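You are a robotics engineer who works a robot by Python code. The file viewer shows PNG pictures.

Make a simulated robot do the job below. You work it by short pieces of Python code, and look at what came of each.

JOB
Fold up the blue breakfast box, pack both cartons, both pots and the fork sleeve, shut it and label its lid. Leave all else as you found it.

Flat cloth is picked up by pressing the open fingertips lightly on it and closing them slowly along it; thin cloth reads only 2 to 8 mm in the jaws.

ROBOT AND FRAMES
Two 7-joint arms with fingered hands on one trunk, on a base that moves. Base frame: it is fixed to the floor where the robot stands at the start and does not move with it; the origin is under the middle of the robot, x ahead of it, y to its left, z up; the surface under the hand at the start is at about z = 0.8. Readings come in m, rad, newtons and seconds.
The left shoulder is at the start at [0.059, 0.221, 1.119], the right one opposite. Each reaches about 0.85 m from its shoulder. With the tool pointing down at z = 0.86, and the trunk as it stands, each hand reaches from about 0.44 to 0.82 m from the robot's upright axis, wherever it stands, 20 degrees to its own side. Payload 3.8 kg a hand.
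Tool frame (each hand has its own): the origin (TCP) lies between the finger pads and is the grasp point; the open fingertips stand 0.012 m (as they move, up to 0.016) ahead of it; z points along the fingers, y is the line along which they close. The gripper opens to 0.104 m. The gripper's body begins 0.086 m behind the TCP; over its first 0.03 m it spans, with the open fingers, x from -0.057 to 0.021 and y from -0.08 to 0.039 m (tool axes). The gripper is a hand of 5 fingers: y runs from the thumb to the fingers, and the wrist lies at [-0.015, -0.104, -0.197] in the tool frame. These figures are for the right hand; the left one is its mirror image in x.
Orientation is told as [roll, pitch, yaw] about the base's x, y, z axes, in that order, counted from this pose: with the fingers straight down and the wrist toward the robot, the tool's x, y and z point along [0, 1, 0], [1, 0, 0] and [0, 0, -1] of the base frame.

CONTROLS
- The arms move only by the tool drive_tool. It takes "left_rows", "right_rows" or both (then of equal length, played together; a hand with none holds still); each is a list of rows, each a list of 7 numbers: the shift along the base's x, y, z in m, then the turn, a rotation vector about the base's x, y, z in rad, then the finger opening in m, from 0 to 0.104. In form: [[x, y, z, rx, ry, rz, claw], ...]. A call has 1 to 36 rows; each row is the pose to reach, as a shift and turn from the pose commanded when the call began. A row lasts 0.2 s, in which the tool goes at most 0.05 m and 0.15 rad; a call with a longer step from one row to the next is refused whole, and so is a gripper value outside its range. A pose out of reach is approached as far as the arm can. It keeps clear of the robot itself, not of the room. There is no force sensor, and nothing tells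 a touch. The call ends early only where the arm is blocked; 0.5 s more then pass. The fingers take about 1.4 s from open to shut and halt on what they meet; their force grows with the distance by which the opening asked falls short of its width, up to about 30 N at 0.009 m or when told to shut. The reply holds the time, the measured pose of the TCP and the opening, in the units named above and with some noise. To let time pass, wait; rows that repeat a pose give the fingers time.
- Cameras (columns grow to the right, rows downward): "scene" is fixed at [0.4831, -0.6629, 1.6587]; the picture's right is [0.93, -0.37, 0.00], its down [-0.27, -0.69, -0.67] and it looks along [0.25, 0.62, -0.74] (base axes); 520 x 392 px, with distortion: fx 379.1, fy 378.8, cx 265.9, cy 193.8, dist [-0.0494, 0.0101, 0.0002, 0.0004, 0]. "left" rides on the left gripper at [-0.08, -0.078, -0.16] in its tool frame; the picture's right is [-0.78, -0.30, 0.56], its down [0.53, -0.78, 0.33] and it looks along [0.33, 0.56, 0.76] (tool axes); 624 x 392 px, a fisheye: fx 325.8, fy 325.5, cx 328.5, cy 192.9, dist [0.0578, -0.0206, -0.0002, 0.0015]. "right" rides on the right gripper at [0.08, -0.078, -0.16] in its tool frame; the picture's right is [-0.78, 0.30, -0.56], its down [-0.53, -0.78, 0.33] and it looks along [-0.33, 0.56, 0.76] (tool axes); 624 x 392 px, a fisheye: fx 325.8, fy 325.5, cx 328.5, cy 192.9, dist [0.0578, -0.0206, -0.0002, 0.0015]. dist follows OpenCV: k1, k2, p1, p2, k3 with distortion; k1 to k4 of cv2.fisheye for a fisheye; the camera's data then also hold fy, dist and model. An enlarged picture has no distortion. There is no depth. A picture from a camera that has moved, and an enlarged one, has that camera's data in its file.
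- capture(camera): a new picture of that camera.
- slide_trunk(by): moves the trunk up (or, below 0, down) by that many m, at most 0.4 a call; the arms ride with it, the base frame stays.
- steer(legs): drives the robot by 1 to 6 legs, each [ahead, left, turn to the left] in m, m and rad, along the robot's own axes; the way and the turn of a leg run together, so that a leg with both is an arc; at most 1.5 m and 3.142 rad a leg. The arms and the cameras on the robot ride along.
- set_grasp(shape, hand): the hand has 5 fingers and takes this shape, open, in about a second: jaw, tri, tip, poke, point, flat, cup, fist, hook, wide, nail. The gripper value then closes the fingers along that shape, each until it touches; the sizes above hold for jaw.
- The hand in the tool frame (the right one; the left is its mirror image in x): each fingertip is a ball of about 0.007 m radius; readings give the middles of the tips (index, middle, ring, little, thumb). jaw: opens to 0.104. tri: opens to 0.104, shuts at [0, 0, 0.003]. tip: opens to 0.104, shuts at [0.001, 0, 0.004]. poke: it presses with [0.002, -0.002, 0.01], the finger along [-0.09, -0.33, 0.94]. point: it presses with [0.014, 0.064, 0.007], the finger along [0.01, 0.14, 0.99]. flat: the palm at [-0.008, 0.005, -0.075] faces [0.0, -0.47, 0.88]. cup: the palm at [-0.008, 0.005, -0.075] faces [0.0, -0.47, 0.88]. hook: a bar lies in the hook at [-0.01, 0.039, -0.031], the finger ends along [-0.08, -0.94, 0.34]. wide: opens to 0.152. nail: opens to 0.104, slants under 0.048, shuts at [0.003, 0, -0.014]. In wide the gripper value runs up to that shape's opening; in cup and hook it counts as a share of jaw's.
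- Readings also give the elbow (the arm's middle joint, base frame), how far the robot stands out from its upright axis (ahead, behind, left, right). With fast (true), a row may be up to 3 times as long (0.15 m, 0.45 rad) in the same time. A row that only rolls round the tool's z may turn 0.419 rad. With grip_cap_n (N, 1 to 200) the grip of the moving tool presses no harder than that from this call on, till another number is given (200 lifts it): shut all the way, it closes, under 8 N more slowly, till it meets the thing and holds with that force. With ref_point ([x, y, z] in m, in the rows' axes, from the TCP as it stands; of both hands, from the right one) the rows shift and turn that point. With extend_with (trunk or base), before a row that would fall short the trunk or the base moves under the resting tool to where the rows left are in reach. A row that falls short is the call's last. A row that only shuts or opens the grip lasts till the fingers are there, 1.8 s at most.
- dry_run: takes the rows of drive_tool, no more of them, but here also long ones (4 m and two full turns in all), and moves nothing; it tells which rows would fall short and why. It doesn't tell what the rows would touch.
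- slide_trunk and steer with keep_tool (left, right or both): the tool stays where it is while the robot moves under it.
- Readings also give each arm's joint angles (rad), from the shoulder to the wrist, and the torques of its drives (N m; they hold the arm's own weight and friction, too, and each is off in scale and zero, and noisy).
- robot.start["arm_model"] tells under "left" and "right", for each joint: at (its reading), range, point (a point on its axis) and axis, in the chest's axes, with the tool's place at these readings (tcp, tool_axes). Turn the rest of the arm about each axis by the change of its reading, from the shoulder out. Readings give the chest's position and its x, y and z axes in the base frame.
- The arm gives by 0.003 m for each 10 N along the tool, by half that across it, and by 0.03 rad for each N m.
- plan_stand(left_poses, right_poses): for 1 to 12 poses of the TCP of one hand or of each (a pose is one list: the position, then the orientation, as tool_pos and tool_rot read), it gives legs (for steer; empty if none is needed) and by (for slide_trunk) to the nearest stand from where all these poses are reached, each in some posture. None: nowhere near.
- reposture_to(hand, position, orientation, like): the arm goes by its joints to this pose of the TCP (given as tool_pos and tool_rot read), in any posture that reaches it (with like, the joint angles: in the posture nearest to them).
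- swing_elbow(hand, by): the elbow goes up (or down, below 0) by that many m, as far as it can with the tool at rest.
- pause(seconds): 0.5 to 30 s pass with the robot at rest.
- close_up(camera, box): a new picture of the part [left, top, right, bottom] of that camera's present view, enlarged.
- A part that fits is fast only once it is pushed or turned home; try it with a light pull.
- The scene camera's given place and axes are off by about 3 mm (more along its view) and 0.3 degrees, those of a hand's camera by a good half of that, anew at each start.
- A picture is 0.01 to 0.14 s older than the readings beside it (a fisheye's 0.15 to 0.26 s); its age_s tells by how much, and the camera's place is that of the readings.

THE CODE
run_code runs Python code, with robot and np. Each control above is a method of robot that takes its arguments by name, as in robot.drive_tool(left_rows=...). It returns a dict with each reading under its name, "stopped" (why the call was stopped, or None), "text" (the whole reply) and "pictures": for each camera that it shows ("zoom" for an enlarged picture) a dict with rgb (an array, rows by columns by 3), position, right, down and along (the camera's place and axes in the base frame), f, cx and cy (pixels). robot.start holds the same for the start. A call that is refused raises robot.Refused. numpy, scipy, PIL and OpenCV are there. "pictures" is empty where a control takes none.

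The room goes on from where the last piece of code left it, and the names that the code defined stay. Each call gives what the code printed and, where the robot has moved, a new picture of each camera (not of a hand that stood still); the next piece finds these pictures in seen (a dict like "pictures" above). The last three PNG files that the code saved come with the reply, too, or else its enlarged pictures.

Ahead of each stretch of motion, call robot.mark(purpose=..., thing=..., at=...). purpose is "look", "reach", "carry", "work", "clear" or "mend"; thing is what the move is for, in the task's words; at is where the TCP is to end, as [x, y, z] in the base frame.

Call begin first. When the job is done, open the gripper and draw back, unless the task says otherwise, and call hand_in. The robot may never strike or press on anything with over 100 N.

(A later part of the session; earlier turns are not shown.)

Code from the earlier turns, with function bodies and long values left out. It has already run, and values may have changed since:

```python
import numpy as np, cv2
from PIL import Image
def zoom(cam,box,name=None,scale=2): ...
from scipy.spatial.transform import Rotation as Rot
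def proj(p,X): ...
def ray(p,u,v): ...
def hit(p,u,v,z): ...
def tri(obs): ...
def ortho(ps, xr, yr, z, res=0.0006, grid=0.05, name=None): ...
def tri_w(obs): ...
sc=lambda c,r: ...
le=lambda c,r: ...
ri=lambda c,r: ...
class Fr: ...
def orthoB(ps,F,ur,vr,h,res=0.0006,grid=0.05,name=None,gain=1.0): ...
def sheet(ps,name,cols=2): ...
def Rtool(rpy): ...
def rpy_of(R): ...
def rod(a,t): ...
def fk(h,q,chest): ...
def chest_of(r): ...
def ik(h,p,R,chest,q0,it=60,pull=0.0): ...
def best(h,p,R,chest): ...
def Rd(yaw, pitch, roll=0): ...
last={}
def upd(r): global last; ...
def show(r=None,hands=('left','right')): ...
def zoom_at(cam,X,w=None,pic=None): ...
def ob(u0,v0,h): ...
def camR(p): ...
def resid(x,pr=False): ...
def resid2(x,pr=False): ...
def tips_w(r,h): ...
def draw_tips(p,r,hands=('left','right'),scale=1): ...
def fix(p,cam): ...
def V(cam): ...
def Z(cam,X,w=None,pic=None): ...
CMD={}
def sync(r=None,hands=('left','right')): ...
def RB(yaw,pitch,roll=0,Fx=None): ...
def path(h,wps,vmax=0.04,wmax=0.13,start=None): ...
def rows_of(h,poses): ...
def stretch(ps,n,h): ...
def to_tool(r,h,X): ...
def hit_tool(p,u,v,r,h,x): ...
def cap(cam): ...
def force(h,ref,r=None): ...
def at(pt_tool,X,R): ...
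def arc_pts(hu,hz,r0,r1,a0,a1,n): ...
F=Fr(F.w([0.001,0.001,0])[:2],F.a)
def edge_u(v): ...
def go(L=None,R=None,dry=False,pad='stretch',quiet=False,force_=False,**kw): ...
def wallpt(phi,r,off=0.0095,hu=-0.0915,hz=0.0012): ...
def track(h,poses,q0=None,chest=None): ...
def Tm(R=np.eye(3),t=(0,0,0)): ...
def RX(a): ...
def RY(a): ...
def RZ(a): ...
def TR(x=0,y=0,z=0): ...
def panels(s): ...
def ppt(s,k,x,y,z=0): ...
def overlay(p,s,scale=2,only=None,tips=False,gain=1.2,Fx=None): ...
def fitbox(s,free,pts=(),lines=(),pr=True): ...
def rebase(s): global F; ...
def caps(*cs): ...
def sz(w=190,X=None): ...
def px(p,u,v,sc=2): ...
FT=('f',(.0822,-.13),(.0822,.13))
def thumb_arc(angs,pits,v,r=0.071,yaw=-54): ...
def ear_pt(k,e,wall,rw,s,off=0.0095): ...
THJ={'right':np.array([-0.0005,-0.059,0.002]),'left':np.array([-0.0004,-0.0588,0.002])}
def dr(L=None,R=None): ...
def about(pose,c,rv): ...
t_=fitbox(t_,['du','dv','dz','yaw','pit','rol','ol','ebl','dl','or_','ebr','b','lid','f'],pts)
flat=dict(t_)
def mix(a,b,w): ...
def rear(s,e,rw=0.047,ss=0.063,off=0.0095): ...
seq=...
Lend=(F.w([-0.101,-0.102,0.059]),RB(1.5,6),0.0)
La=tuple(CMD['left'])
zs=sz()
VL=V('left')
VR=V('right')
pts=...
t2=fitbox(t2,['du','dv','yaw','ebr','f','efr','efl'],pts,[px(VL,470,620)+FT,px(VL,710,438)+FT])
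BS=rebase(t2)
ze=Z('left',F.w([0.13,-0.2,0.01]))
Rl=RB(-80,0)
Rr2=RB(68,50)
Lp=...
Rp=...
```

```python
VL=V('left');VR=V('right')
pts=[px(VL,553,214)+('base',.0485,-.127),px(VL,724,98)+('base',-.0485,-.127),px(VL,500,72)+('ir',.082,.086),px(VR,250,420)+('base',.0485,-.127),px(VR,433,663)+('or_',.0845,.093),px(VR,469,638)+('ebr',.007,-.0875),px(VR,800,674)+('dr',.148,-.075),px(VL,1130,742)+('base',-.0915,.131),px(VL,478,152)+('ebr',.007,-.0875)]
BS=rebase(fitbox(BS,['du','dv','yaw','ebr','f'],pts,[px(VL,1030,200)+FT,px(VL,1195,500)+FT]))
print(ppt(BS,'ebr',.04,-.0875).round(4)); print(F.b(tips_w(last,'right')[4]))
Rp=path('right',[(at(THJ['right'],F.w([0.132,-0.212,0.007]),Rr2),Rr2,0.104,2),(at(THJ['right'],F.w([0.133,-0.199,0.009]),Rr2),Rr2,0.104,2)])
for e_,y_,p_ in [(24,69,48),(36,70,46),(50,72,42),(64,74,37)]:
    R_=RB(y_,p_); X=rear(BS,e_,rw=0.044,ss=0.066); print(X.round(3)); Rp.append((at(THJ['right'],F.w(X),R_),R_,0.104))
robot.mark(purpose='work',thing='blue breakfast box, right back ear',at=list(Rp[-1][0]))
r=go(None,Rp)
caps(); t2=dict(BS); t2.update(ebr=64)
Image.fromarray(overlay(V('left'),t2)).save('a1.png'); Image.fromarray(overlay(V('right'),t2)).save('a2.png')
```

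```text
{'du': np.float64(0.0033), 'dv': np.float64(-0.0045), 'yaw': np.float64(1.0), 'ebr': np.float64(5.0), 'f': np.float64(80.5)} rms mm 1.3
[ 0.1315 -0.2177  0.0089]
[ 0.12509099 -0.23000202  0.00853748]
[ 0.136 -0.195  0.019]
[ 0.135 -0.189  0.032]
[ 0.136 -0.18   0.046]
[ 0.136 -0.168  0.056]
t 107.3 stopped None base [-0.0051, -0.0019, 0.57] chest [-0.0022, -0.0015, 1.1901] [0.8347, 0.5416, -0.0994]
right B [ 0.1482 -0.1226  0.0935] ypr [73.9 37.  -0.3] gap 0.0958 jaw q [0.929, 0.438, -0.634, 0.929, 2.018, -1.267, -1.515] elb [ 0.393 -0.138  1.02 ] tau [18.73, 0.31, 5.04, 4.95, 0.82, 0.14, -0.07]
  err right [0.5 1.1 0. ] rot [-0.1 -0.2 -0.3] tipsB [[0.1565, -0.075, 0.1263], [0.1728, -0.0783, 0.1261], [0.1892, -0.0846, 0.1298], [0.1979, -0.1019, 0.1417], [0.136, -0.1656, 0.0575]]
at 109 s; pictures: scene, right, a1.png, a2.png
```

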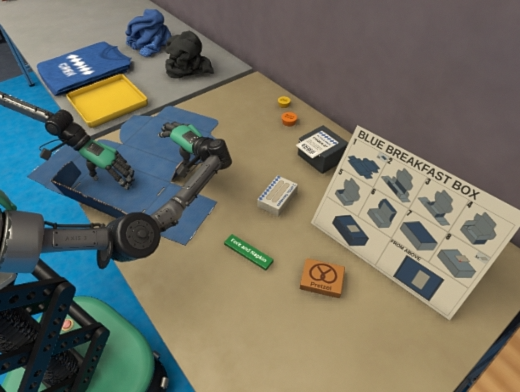

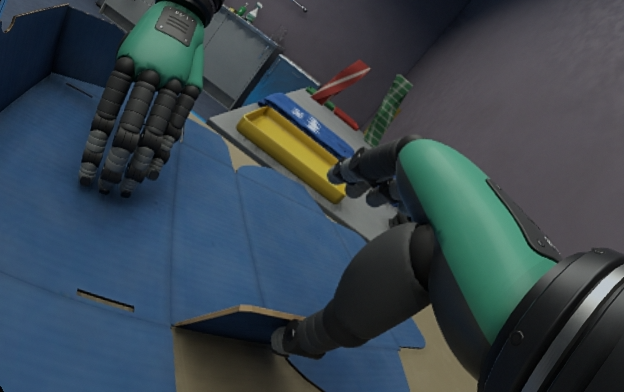

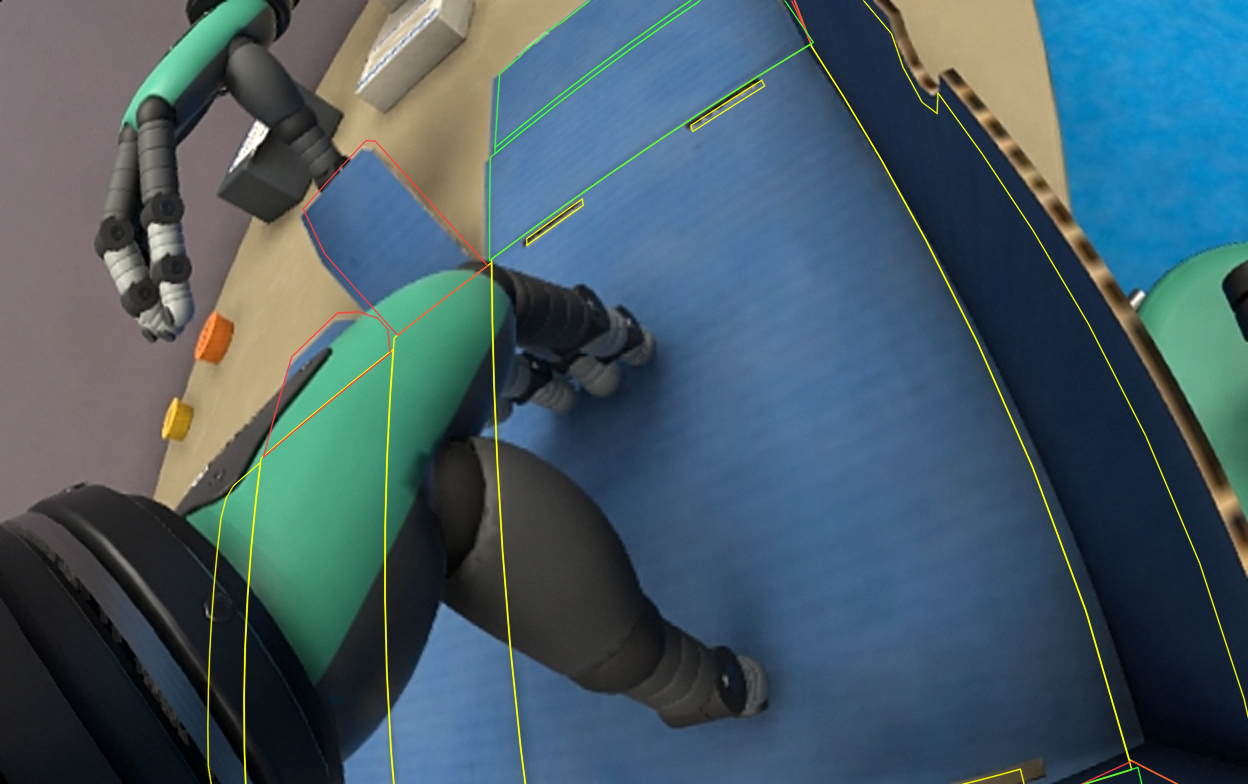

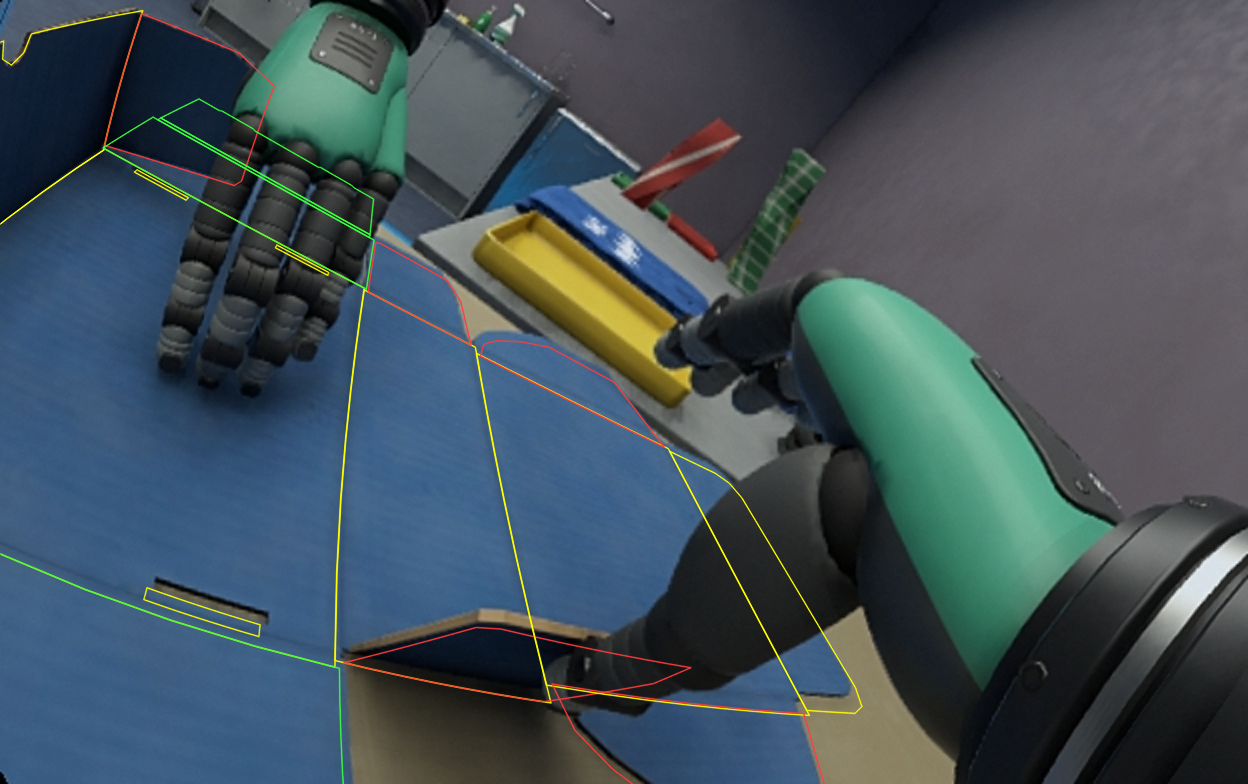

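```python
BS=rebase(fitbox(BS,['du','dv','yaw','ebr'],[px(V('right'),212,597)+('base',.0485,-.127),px(V('right'),482,613)+('ebr',.007,-.0875),px(V('right'),848,693)+('dr',.148,-.075),px(V('left'),553,219)+('base',.0485,-.127),px(V('left'),724,102)+('base',-.0485,-.127),px(V('left'),303,216)+('ebr',.066,-.0875),px(V('left'),1140,745)+('base',-.0915,.131)]))
Rp=[]
for e_,y_,p_ in [(80,75,32),(96,76,27),(112,77,22),(126,78,17),(138,79,12),(122,80,8)]:
    R_=RB(y_,p_); X=rear(BS,e_,rw=0.046,ss=0.065); Rp.append((at(THJ['right'],F.w(X),R_),R_,0.104))
def ear_grip(s,lam,rw=0.047,ss=0.060,pre=0.0):
    M=panels(s)['ebr'][0]; k=1-pre/np.hypot(rw,ss); X=(M@[rw*k,-ss*k,0,1])[:3]
    l=np.radians(lam); z=np.cos(l)*M[:3,1]+np.sin(l)*M[:3,0]; y=M[:3,2]
    return F.w(X),F.R@np.stack([np.cross(y,z),y,z],1)
t2=dict(BS); t2['ebr']=100
Pg,Rg=ear_grip(t2,-5)
Rp+=path('right',[(Pg,Rg,0.012,6),(None,None,0.0,1)],start=Rp[-1])
up=[]
for b_ in np.linspace(0,90,13)[1:]:
    t3=dict(t2); t3['b']=b_; up.append(ear_grip(t3,-5-b_*62/90,pre=0.002*np.clip((b_-35)/35,0,1))+(0.0,))
go(None,Rp+up,dry=True)
robot.mark(purpose='work',thing='blue breakfast box, right back ear',at=list(Rp[-1][0]))
r=go(None,Rp)
caps()
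Image.fromarray(overlay(V('left'),t2)).save('a1.png'); Image.fromarray(overlay(V('right'),t2)).save('a2.png')
```

```text
{'du': np.float64(-0.0092), 'dv': np.float64(0.0092), 'yaw': np.float64(6.0), 'ebr': np.float64(54.0)} rms mm 10.83
dry 25 rows: every row is in reach
t 116.3 stopped None base [-0.0051, -0.0018, 0.57] chest [-0.003, -0.0015, 1.1882] [0.8346, 0.5417, -0.0997]
right B [ 0.1391 -0.1174  0.063 ] ypr [ 90.3 -10.    4.9] gap 0.0019 jaw q [1.356, 0.108, -1.126, 0.571, 1.543, -1.525, -1.415] elb [ 0.389 -0.016  1.104] tau [18.66, -0.17, 3.08, 1.81, 0.06, -0.29, -0.04]
  err right [0.6 2.7 2.7] rot [ 0.  -0.1  0.3] tipsB [[0.1332, -0.1144, 0.0585], [0.1495, -0.1142, 0.0589], [0.1668, -0.1171, 0.0595], [0.1827, -0.1135, 0.071], [0.1376, -0.1244, 0.0647]]
at 118 s; pictures: scene, right, a1.png, a2.png
```

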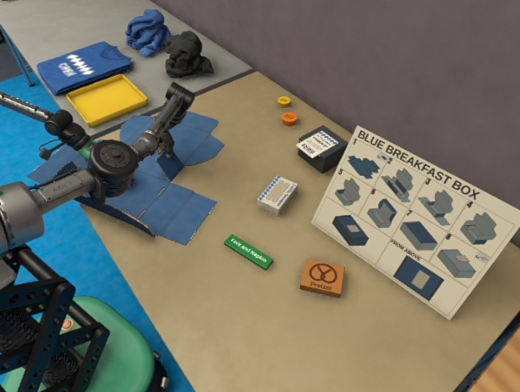

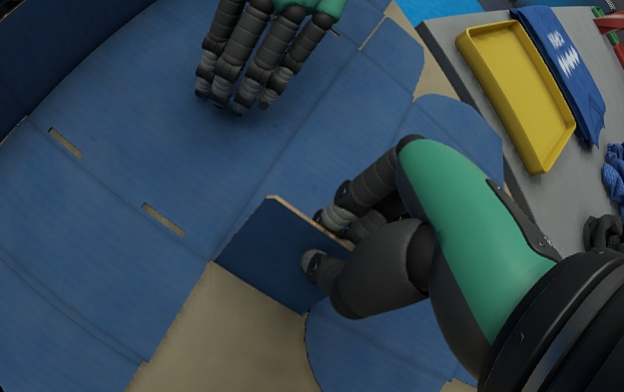

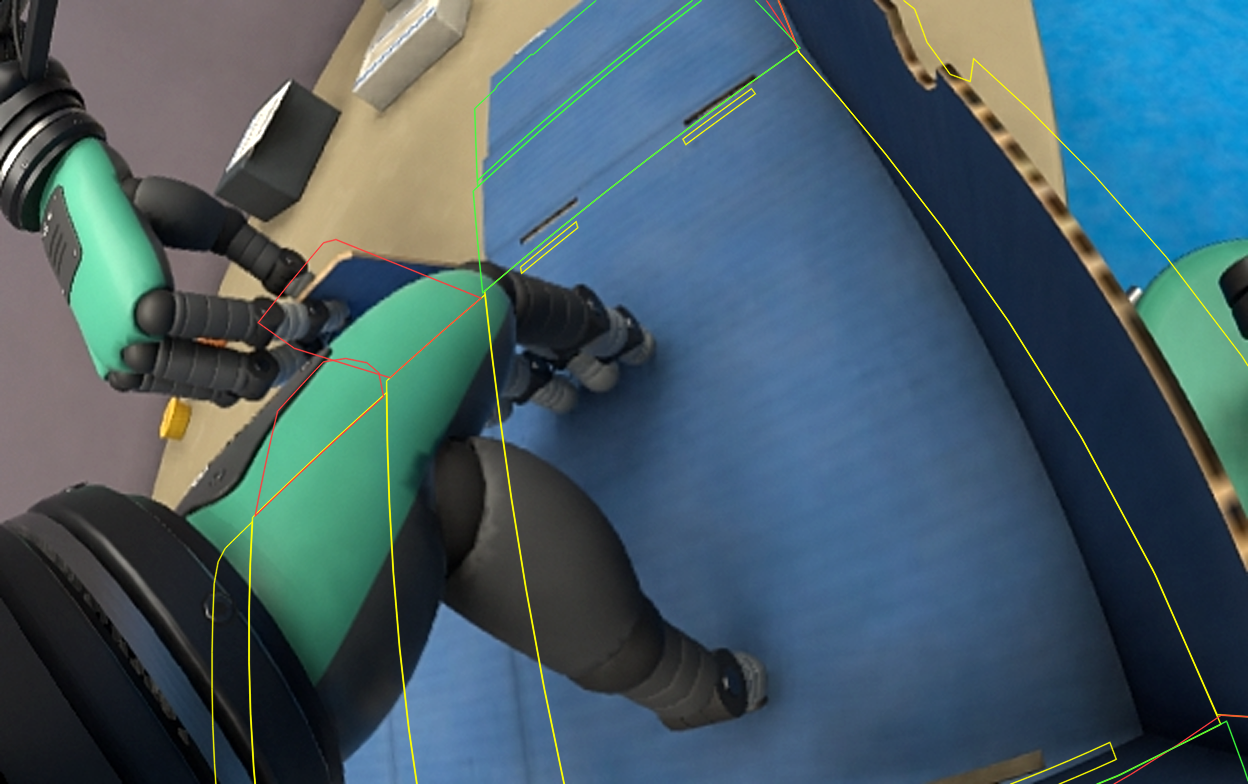

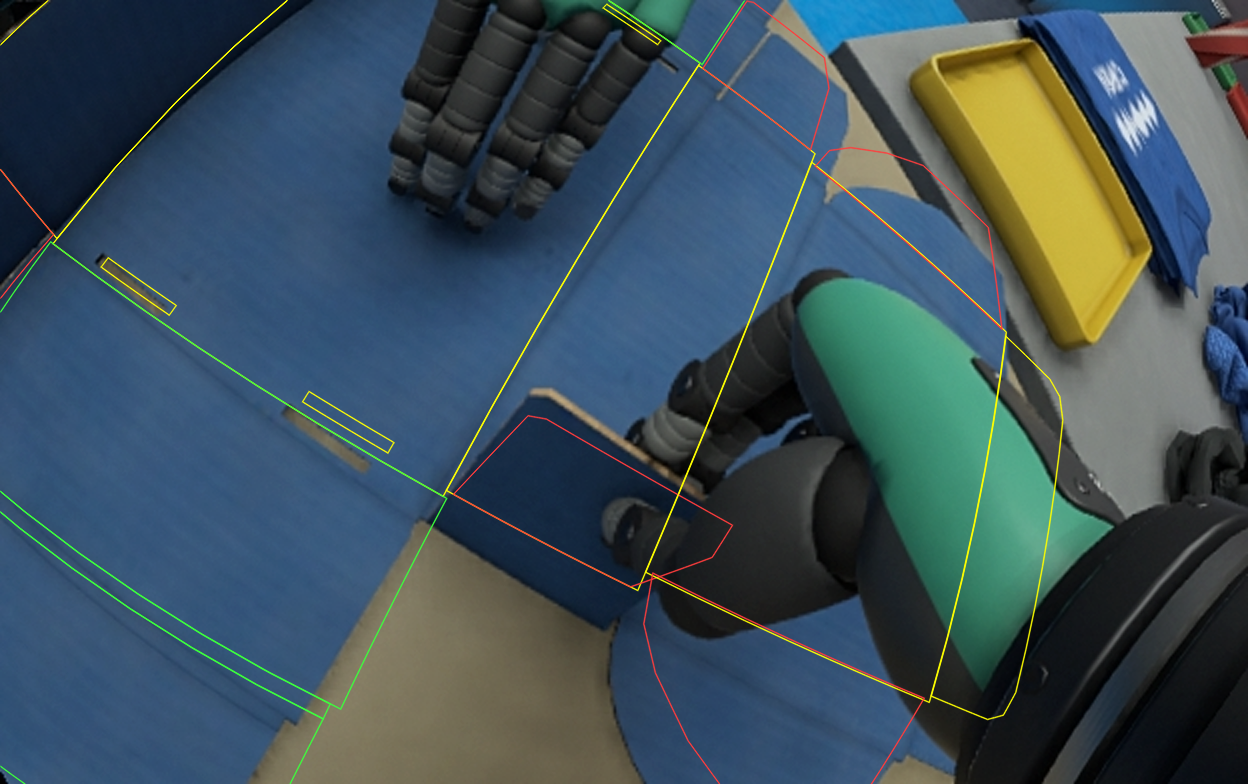

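```python
_fit=fitbox
def fitbox(s,free,pts=(),lines=(),tol=2.5):
    t=_fit(s,free,pts,lines); P=panels(t); e=[]
    for p,u,v,k,a,b in pts: e.append(np.linalg.norm(np.cross(F.w((P[k][0]@[a,b,0,1])[:3])-p['position'],ray(p,u,v)))*1000)
    if e and max(e)>2*tol+1: print('residuals',np.round(e,1)); raise RuntimeError('poor fit')
    return t
VL=V('left');VR=V('right')
pts=[px(VR,326,438)+('base',.0485,-.127),px(VR,131,286)+('base',-.0485,-.127),px(VR,296,722)+('or_',.0845,.093),px(VR,550,391)+('ebr',.007,-.0875),px(VR,826,201)+('lid',0,.1265),px(VL,549,221)+('base',.0485,-.127),px(VL,720,100)+('base',-.0485,-.127),px(VL,1140,738)+('base',-.0915,.131),px(VL,345,256)+('ebr',.007,-.0875)]
BS=rebase(fitbox(t2,['du','dv','yaw','ebr','f'],pts,[px(VL,1030,178)+FT,px(VL,1225,490)+FT]))
show(); print(np.degrees(F.a))
Mi=np.linalg.inv(panels(BS)['ebr'][0]); T=F.b(tips_w(last,'right')); print((np.c_[T,np.ones(5)]@Mi.T)[:,:3].round(4)); gp=(Mi@np.r_[F.b(last['right_tool_pos']),1])[:3]; print(gp)
Image.fromarray(overlay(V('right'),BS)).save('a2.png')
```

```text
{'du': np.float64(0.0064), 'dv': np.float64(-0.0079), 'yaw': np.float64(-4.7), 'ebr': np.float64(116.3), 'f': np.float64(79.1)} rms mm 1.54
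t 116.3 stopped None base [-0.0051, -0.0018, 0.57] chest [-0.003, -0.0015, 1.1882] [0.8346, 0.5417, -0.0997]
left B [0.0093 0.0312 0.0133] ypr [-82.5   1.4   1.1] gap 0.0904 jaw q [1.508, 0.805, -1.904, 1.878, 1.428, -0.52, -0.206] elb [-0.008  0.487  1.14 ] tau [2.02, -1.48, -2.4, -1.23, -0.43, -2.15, -0.2]
right B [ 0.1413 -0.0982  0.063 ] ypr [ 95.  -10.    4.9] gap 0.0019 jaw q [1.356, 0.108, -1.126, 0.571, 1.543, -1.525, -1.415] elb [ 0.389 -0.016  1.104] tau [18.66, -0.17, 3.08, 1.81, 0.06, -0.29, -0.04]
43.05319294911859
[[ 0.0436 -0.0668  0.0057]
 [ 0.0598 -0.0678  0.007 ]
 [ 0.0774 -0.0676  0.0054]
 [ 0.0929 -0.0802  0.0046]
 [ 0.0489 -0.068  -0.0056]]
[ 0.0498109  -0.06969556  0.0015552 ]
at 118 s; pictures: a2.png
```

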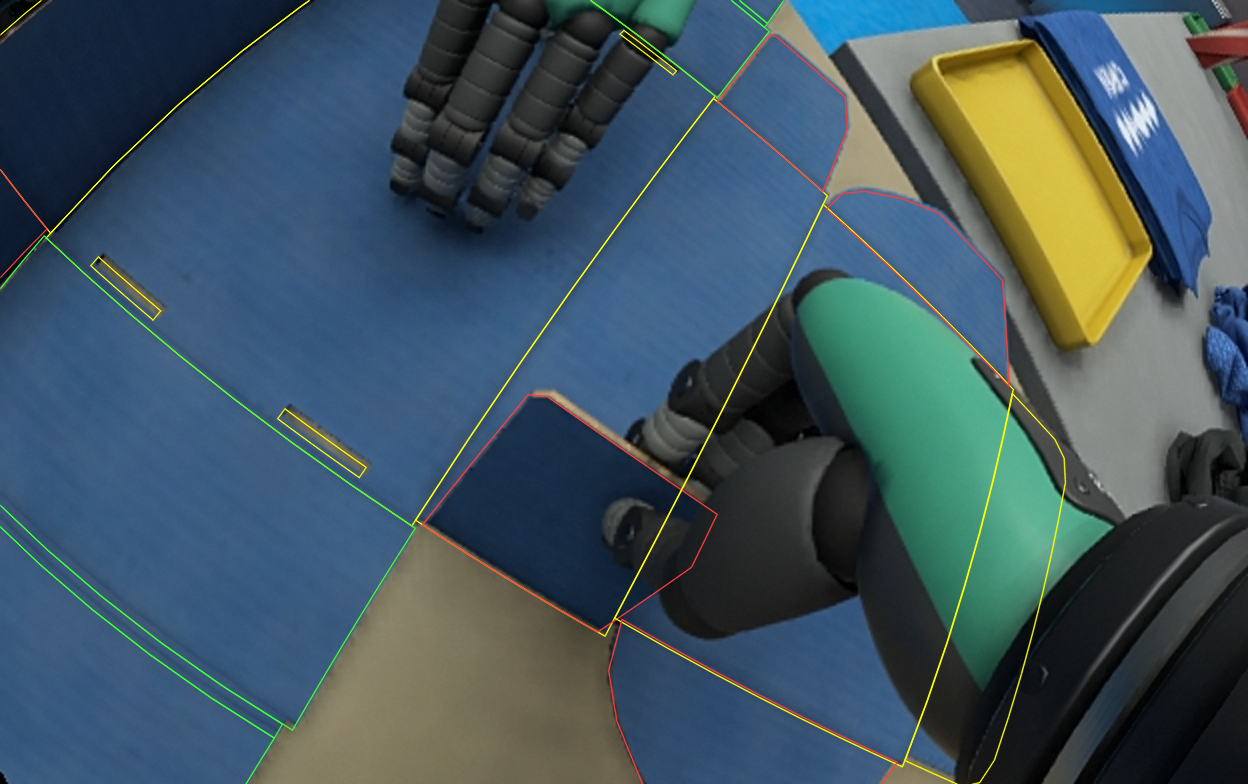

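```python
def ear_grip(s,lam,rw=0.049,ss=0.067,pre=0.0,tilt=0):
    M=panels(s)['ebr'][0]; k=1-pre/np.hypot(rw,ss); X=(M@[rw*k,-ss*k,0,1])[:3]
    l=np.radians(lam); z=np.cos(l)*M[:3,1]+np.sin(l)*M[:3,0]; y=M[:3,2]
    R_=F.R@np.stack([np.cross(y,z),y,z],1)
    return F.w(X)-0.003*R_[:,2],R_
up=[]
for b_ in (0,3,8,15,22,30,38,46,54,62,70,77,83,88):
    t3=dict(BS); t3.update(b=b_,ebr=112-10*min(1,b_/45)); up.append(ear_grip(t3,-5-b_*62/90,pre=0.002*np.clip((b_-35)/35,0,1))+(0.0,))
up=path('right',up)
print(len(up)); refR=last
robot.mark(purpose='work',thing='blue breakfast box, back wall',at=list(up[-1][0]))
r=go(None,up); print(force('right',refR))
caps(); t2=t3
Image.fromarray(overlay(V('left'),t2)).save('a1.png'); Image.fromarray(overlay(V('right'),t2)).save('a2.png'); zs=sz(w=220); Image.fromarray(overlay(zs,t2)).save('a3.png')
```

```text
15
t 122.9 stopped None base [-0.0051, -0.0019, 0.57] chest [-0.0037, -0.0013, 1.1901] [0.8349, 0.5416, -0.0977]
right B [ 0.028  -0.1155  0.0616] ypr [ 78.2  -0.4 -23.3] gap 0.0003 jaw q [0.927, 0.948, -1.121, 1.96, 1.251, -0.827, -0.812] elb [ 0.4   -0.267  1.066] tau [7.76, 2.95, 3.55, 1.06, 0.28, -0.52, 0.22]
  err right [-0.1  1.1  7.6] rot [-0.2 -0.9  0.2] tipsB [[0.0248, -0.1132, 0.0566], [0.0408, -0.1164, 0.0652], [0.0542, -0.1176, 0.0709], [0.0608, -0.1212, 0.0905], [0.029, -0.1259, 0.0621]]
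[-0.3 -0.9 10.4]
at 127 s; pictures: scene, right, a1.png, a2.png, a3.png
```

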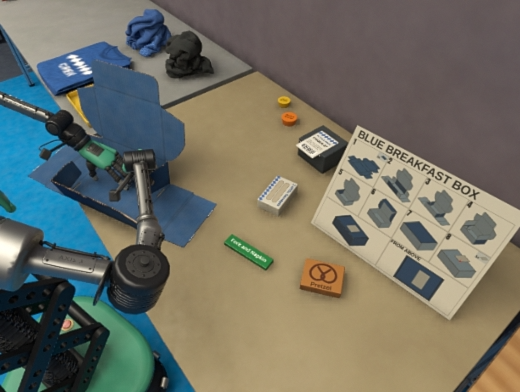

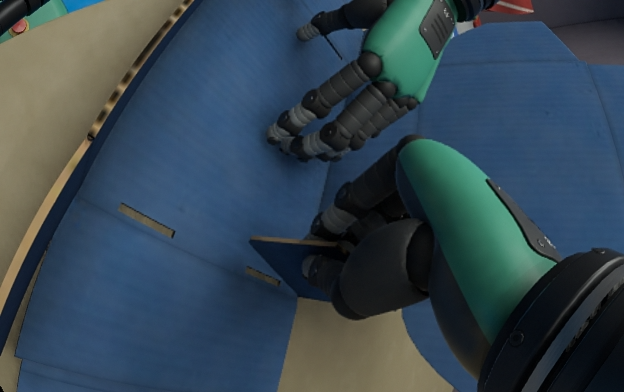

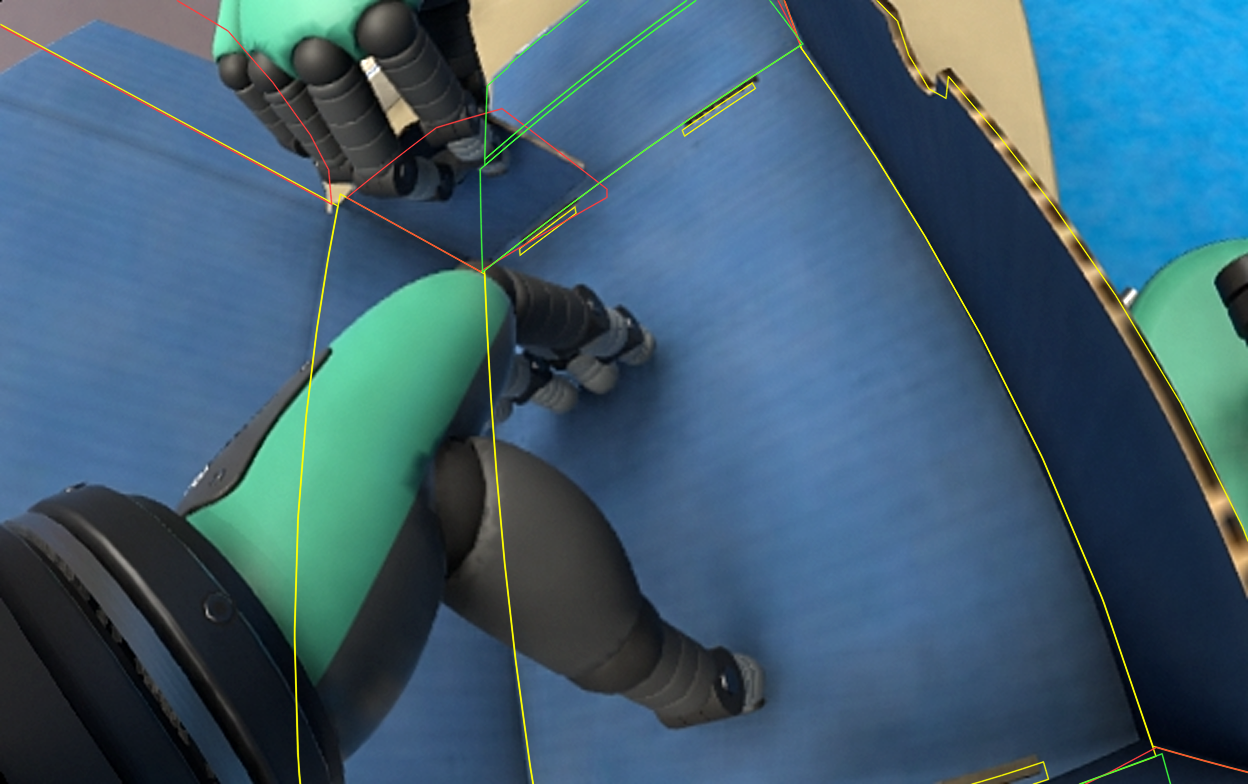

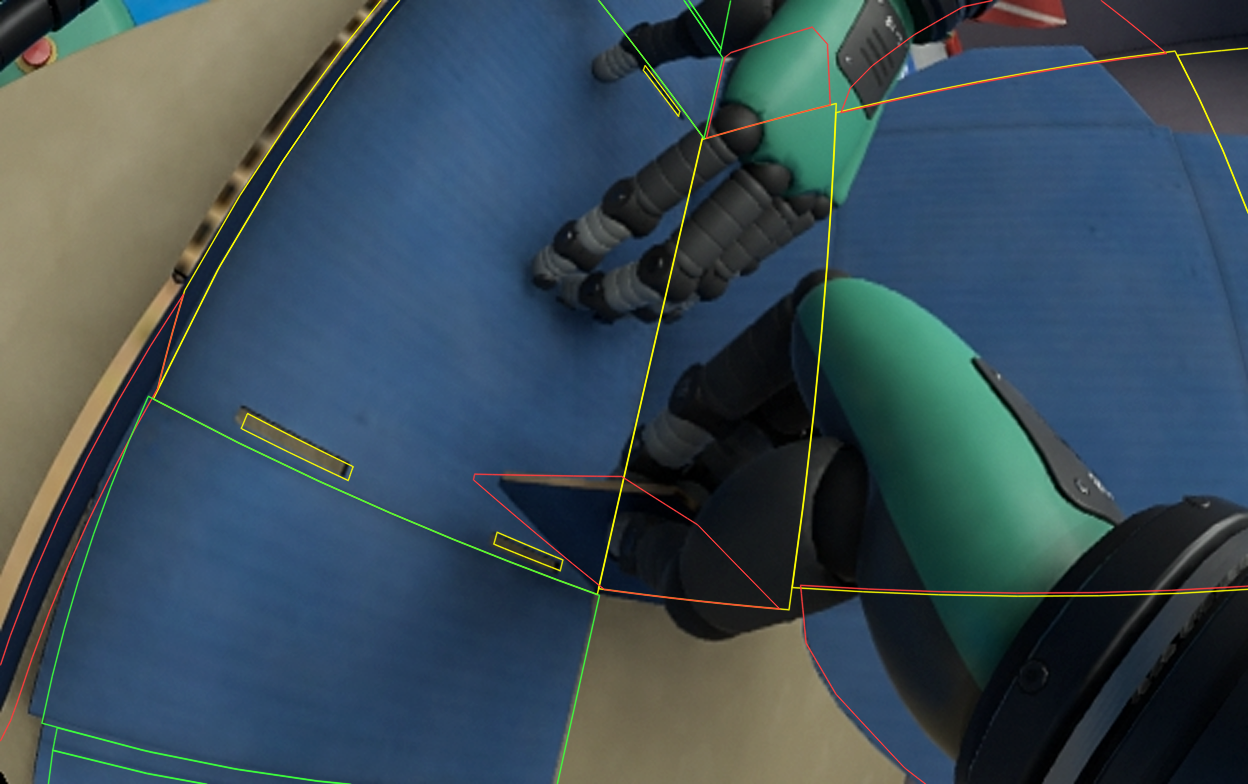

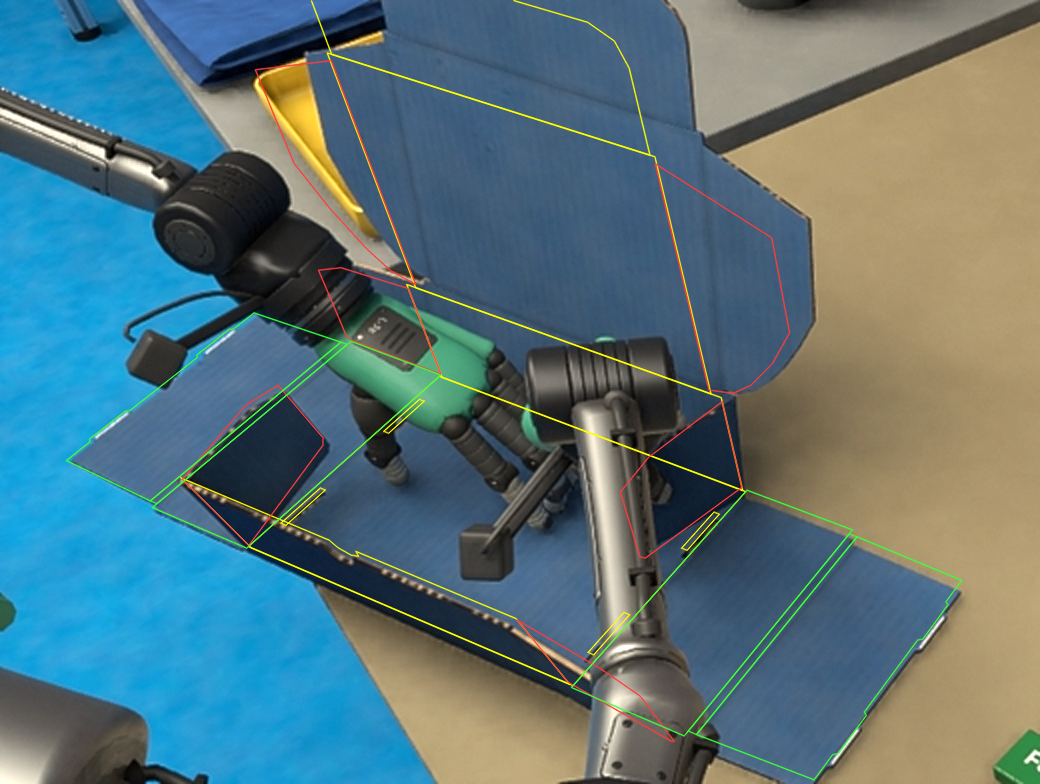

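```python
VL=V('left');VR=V('right')
pts=[px(VR,294,441)+('base',.0485-.097,-.127),px(VR,500,481)+('ebr',.007,-.0875),px(VR,1085,47)+('dl',.148,.075),px(VR,1170,130)+('lid',.18,.1225),
px(VL,722,100)+('base',-.0485,-.127),px(VL,1140,740)+('base',-.0915,.131),px(VL,583,165)+('ebr',.007,-.0875),px(VL,99,20)+('dr',.078,-.075),px(VL,335,203)+('b',.084,-.1305),
px(zs,811,219)+('dr',.148,-.075),px(zs,814,318)+('dr',.078,-.075),px(zs,307,54)+('dl',.148,.075),px(zs,960,592)+('ir',.082,.086),px(zs,253,314)+('il',.082,-.086),px(zs,68,461)+('il',.082,.086),px(zs,280,388)+('efl',.066,-.0875),px(zs,328,446)+('efl',.007,-.0875)]
t2=fitbox(t2,['du','dv','yaw','ebr','b','lid','f','efl'],pts,[px(VL,1030,175)+FT,px(VL,1225,480)+FT])
BS=rebase(t2); show()
Mi=np.linalg.inv(panels(BS)['ebr'][0]); T=F.b(tips_w(last,'right')); print((np.c_[T,np.ones(5)]@Mi.T)[:,:3].round(4)); print(ppt(BS,'ebr',.005,-.087))
sheet([Z('left',F.w([0.05,-0.12,0.03]),w=130),Z('right',F.w([0.05,-0.12,0.02]),w=130)],'s1.png')
```

```text
{'du': np.float64(-0.0019), 'dv': np.float64(-0.001), 'yaw': np.float64(-0.5), 'ebr': np.float64(100.6), 'b': np.float64(80.3), 'lid': np.float64(-2.6), 'f': np.float64(80.3), 'efl': np.float64(86.7)} rms mm 8.64
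residuals [ 1.6  0.7  2.8  4.2  1.6  4.4  3.2 61.7  1.   4.3  1.4  4.7  4.2  2.3
  1.2  2.2  3.5]
Traceback (most recent call last):
  File "code54", line 6, in <module>
    t2=fitbox(t2,['du','dv','yaw','ebr','b','lid','f','efl'],pts,[px(VL,1030,175)+FT,px(VL,1225,480)+FT])
  File "code52", line 6, in fitbox
    if e and max(e)>2*tol+1: print('residuals',np.round(e,1)); raise RuntimeError('poor fit')
                                                               ^^^^^^^^^^^^^^^^^^^^^^^^^^^^^^
RuntimeError: poor fit
at 127 s; pictures: none, as the robot has not moved
```

```python
pts[7]=px(VL,99,20)+('dr',.148,-.075)
t2=fitbox(t2,['du','dv','yaw','ebr','b','lid','f','efl'],pts,[px(VL,1030,175)+FT,px(VL,1225,480)+FT])
BS=rebase(t2); show()
Mi=np.linalg.inv(panels(BS)['ebr'][0]); T=F.b(tips_w(last,'right')); print((np.c_[T,np.ones(5)]@Mi.T)[:,:3].round(4)); print(ppt(BS,'ebr',.005,-.087))
sheet([Z('left',F.w([0.05,-0.12,0.03]),w=130),Z('right',F.w([0.05,-0.12,0.02]),w=130)],'s1.png')
```

```text
{'du': np.float64(-0.0036), 'dv': np.float64(-0.0027), 'yaw': np.float64(-0.7), 'ebr': np.float64(102.1), 'b': np.float64(78.2), 'lid': np.float64(-0.2), 'f': np.float64(81.2), 'efl': np.float64(85.2)} rms mm 1.51
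t 122.9 stopped None base [-0.0051, -0.0019, 0.57] chest [-0.0037, -0.0013, 1.1901] [0.8349, 0.5416, -0.0977]
left B [0.0091 0.0323 0.012 ] ypr [-82.6   1.3   1. ] gap 0.0913 jaw q [1.504, 0.798, -1.904, 1.873, 1.442, -0.52, -0.227] elb [-0.008  0.485  1.138] tau [2.43, 0.66, -2.41, -2.93, -0.7, -2.47, -0.18]
right B [ 0.033  -0.1124  0.0616] ypr [ 78.9  -0.4 -23.3] gap 0.0003 jaw q [0.927, 0.948, -1.121, 1.96, 1.251, -0.827, -0.812] elb [ 0.4   -0.267  1.066] tau [7.76, 2.95, 3.55, 1.06, 0.28, -0.52, 0.22]
[[ 0.0416 -0.0744  0.0049]
 [ 0.0533 -0.0602  0.0048]
 [ 0.0616 -0.0482  0.0063]
 [ 0.0822 -0.0451  0.0034]
 [ 0.0479 -0.0687 -0.0068]]
[ 0.0092363  -0.11226936  0.02343349]
at 129 s; pictures: s1.png
```

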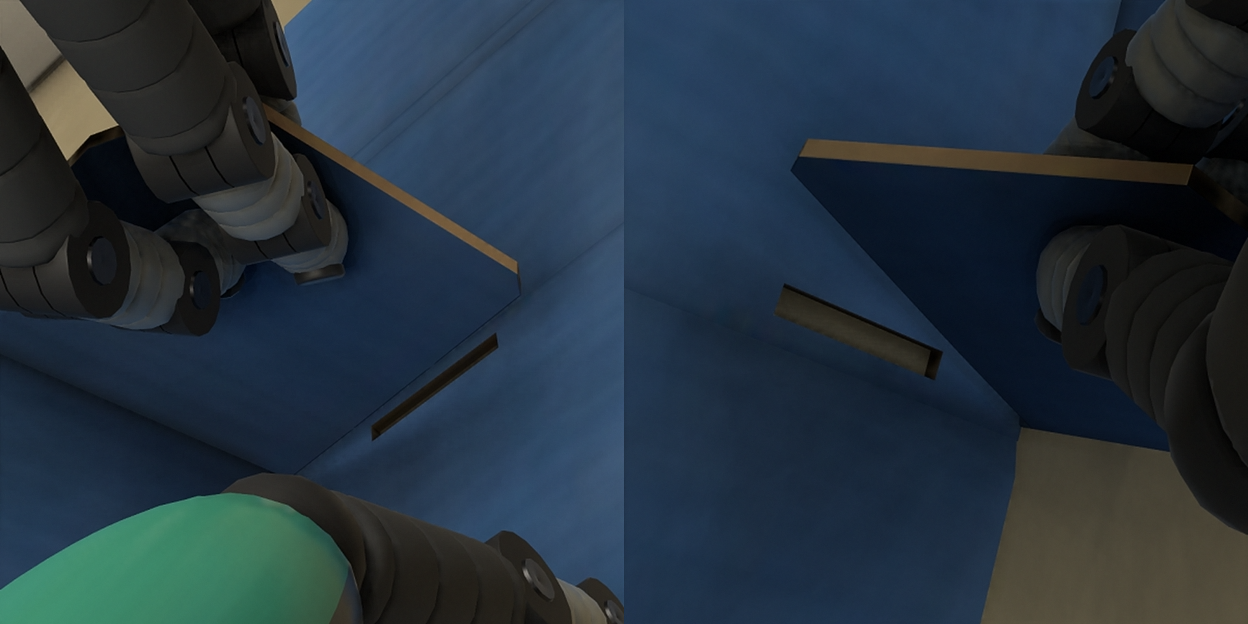

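```python
t3=dict(BS); t3.update(b=90,ebr=103)
Pg,Rg=ear_grip(t3,-68,rw=0.048,ss=0.0685)
print(F.b(Pg),F.b(CMD['right'][0]))
Rp=path('right',[(Pg+F.R@[0.0,0,-0.002],Rg,0.0,2),(Pg+F.R@[-0.001,0,-0.012],Rg,0.0,2)])
robot.mark(purpose='work',thing='blue breakfast box, back wall',at=list(Rp[-1][0]))
r=go(None,Rp); print(force('right',refR))
caps(); t2=t3
Image.fromarray(overlay(V('left'),t2)).save('a1.png'); Image.fromarray(overlay(V('right'),t2)).save('a2.png'); zs=sz(w=220); Image.fromarray(overlay(zs,t2)).save('a3.png')
```

```text
[ 0.02366063 -0.11483805  0.05198155] [ 0.03312932 -0.11354449  0.05399543]
t 131.4 stopped None base [-0.0051, -0.0019, 0.57] chest [-0.0035, -0.0011, 1.1901] [0.8349, 0.5416, -0.098]
right B [ 0.0234 -0.1118  0.0483] ypr [ 77.7   0.2 -23.3] gap 0.0003 jaw q [0.883, 0.97, -1.129, 1.988, 1.201, -0.782, -0.771] elb [ 0.396 -0.273  1.062] tau [6.68, 4.17, 3.33, -0.47, 0.05, -0.62, 0.3]
  err right [0.7 3.  8.3] rot [-0.1 -1.3  0.7] tipsB [[0.0202, -0.1094, 0.0433], [0.0359, -0.1124, 0.0522], [0.0504, -0.1152, 0.0581], [0.0591, -0.1166, 0.0766], [0.0217, -0.122, 0.047]]
[-1.6  0.1 12.9]
at 135 s; pictures: scene, right, a1.png, a2.png, a3.png
```

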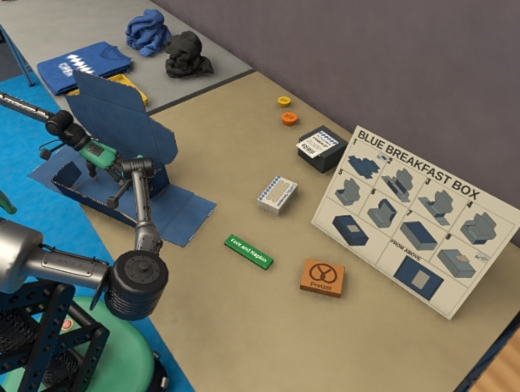

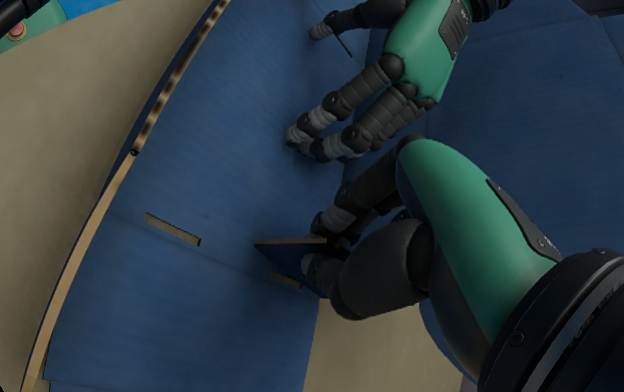

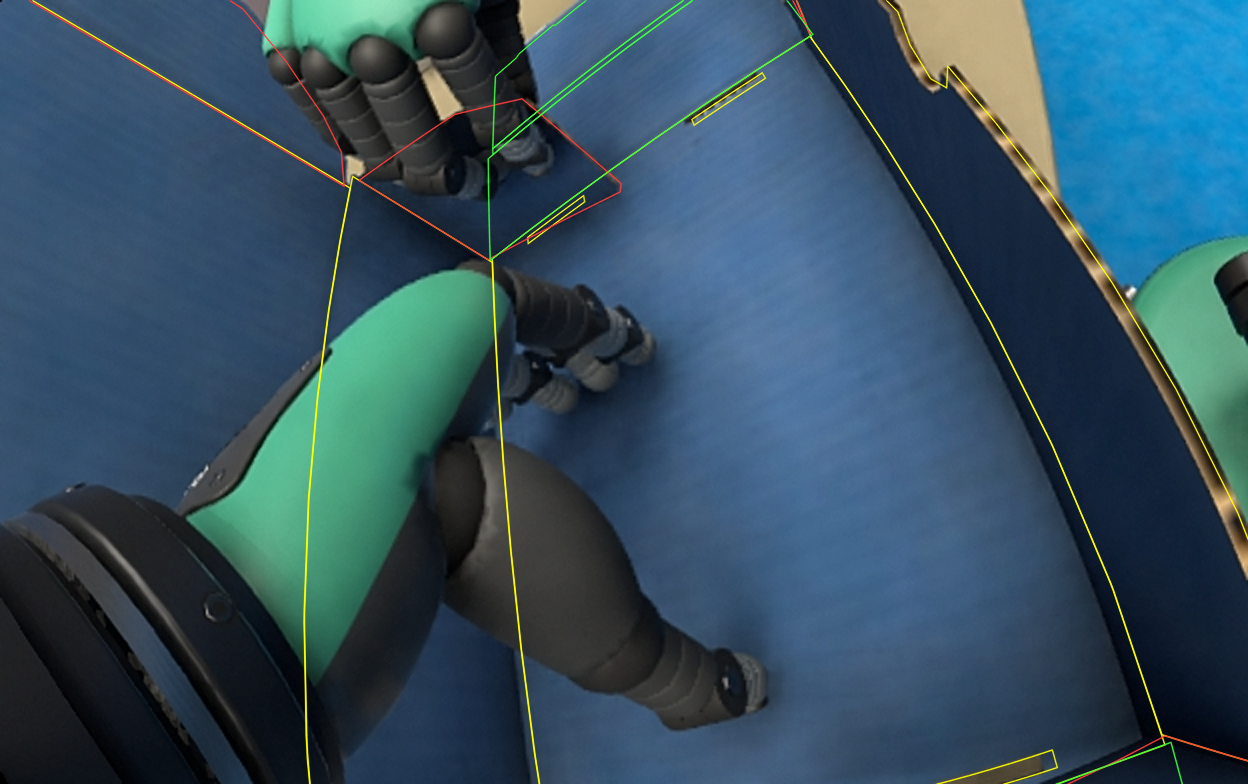

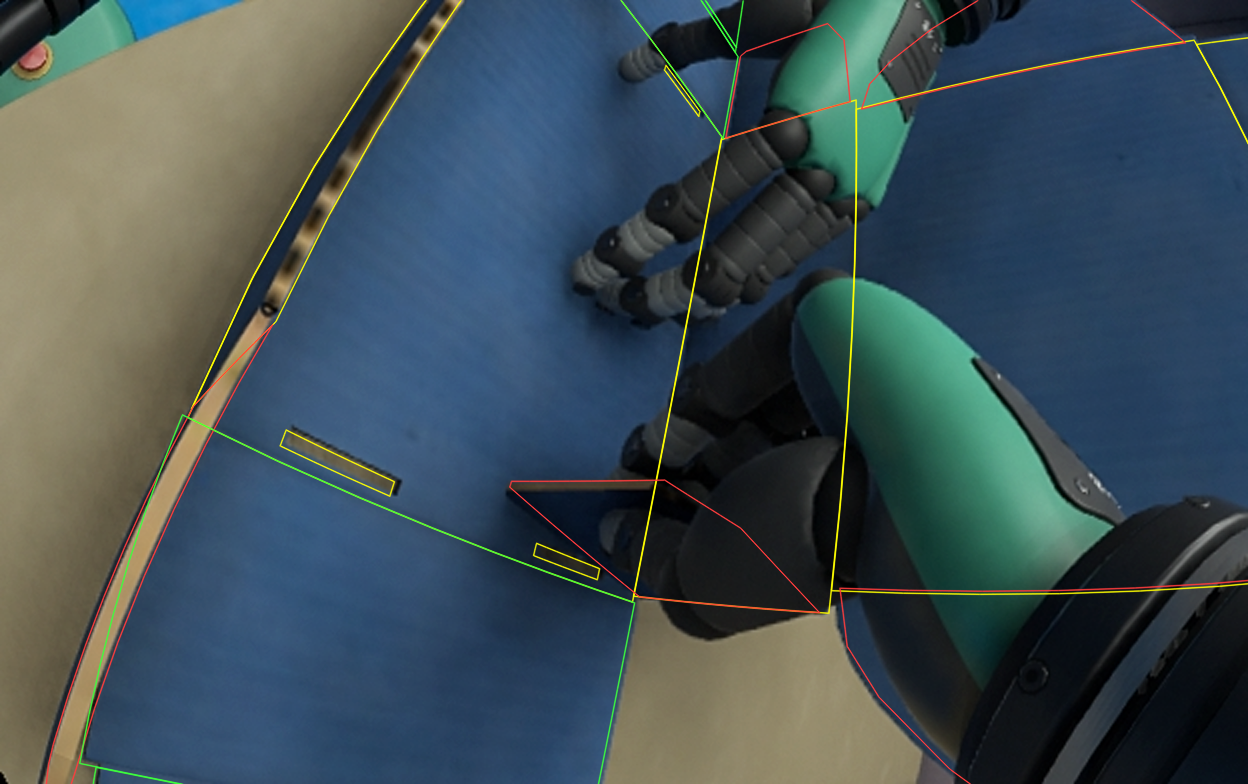

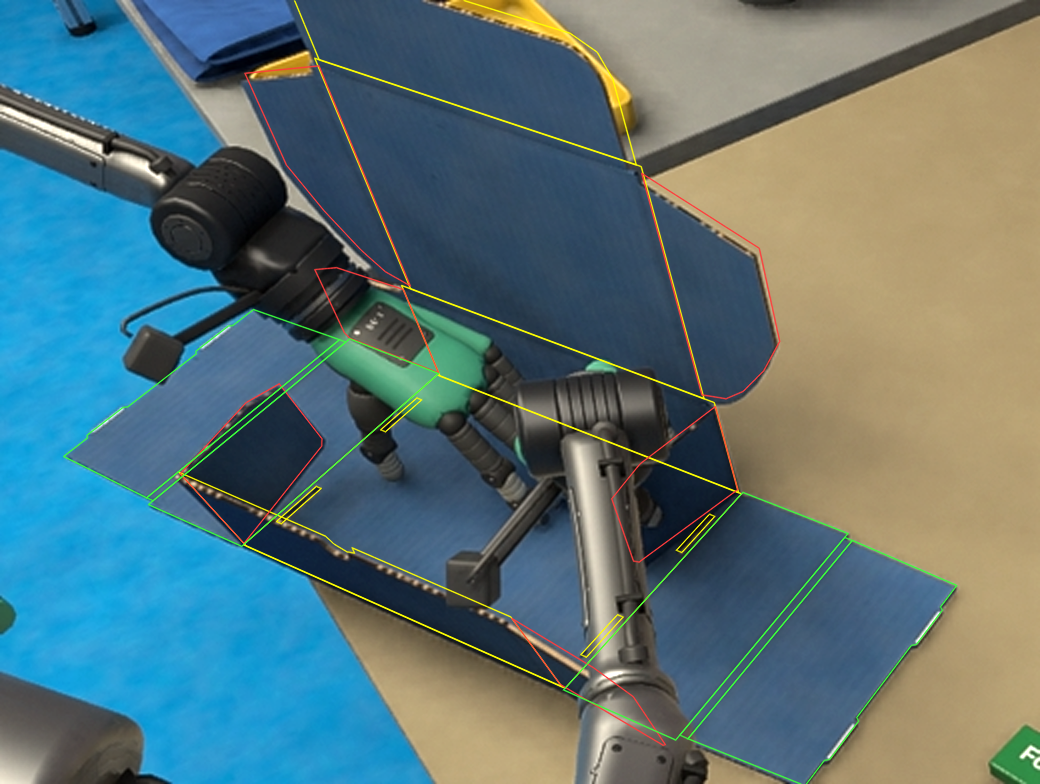

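```python
BS=dict(t2); BS['du']=0.001; BS=rebase(BS)
Rl=RB(-22,-5,18)
Lp=path('left',[(F.w([0.003,0.035,0.06]),RB(-78,0),0.104,2),(F.w([-0.005,0.09,0.115]),RB(-62,0,3),0.104),(F.w([0.005,0.255,0.09]),Rl,0.104)])
robot.mark(purpose='reach',thing='blue breakfast box, left back ear',at=list(Lp[-1][0]))
r=go(Lp)
r=upd(robot.set_grasp(shape='point',hand='left')); r=upd(robot.pause(seconds=0.5)); show(); print(r['left_fingertips'],F.b(tips_w(last,'left')).round(3))
caps()
Image.fromarray(overlay(V('left'),BS)).save('a1.png'); Image.fromarray(overlay(V('right'),BS)).save('a2.png'); zs=sz(w=220); Image.fromarray(overlay(zs,BS)).save('a3.png')
```

```text
t 139.2 stopped None base [-0.0051, -0.0019, 0.57] chest [-0.0019, -0.0008, 1.1922] [0.8348, 0.5417, -0.0982]
left B [0.0075 0.254  0.0895] ypr [-21.7  -5.   17.9] gap 0.0964 jaw q [1.581, 1.374, -1.861, 2.431, 0.625, -1.234, 0.948] elb [-0.171  0.489  1.171] tau [5.76, -0.56, 6.43, 0.87, -0.61, -0.04, -0.19]
  err left [ 2.5 -1.  -0.5] rot [-0.1  0.1  0.3] tipsB [[0.0592, 0.2288, 0.08], [0.0662, 0.2432, 0.0842], [0.073, 0.2577, 0.0923], [0.0744, 0.2638, 0.1157], [-0.0488, 0.2766, 0.0935]]
t 141.6 stopped None base [-0.0051, -0.0019, 0.57] chest [-0.0018, -0.001, 1.1921] [0.8349, 0.5416, -0.0982]
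left B [0.0072 0.2538 0.0897] ypr [-21.9  -5.1  17.9] gap 0.0957 point q [1.581, 1.374, -1.861, 2.431, 0.627, -1.236, 0.942] elb [-0.173  0.487  1.172] tau [5.68, -0.41, 6.45, 1.11, -0.65, 0.02, -0.12]
right B [ 0.0237 -0.1125  0.0462] ypr [ 77.5   0.3 -22.6] gap 0.0008 jaw q [0.881, 0.969, -1.129, 1.981, 1.21, -0.784, -0.771] elb [ 0.394 -0.279  1.064] tau [6.47, 3.53, 3.45, 0.06, -0.12, -0.39, 0.15]
[[-0.0136, 0.0621, -0.0003], [0.0098, -0.007, -0.0574], [0.0252, -0.0091, -0.0618], [0.0359, -0.0094, -0.0658], [-0.018, 0.0303, -0.0264]] [[0.059 0.219 0.08 ]
 [0.002 0.247 0.148]
 [0.006 0.26  0.157]
 [0.01  0.268 0.164]
 [0.027 0.218 0.107]]
at 142 s; pictures: scene, left, a1.png, a2.png, a3.png
```

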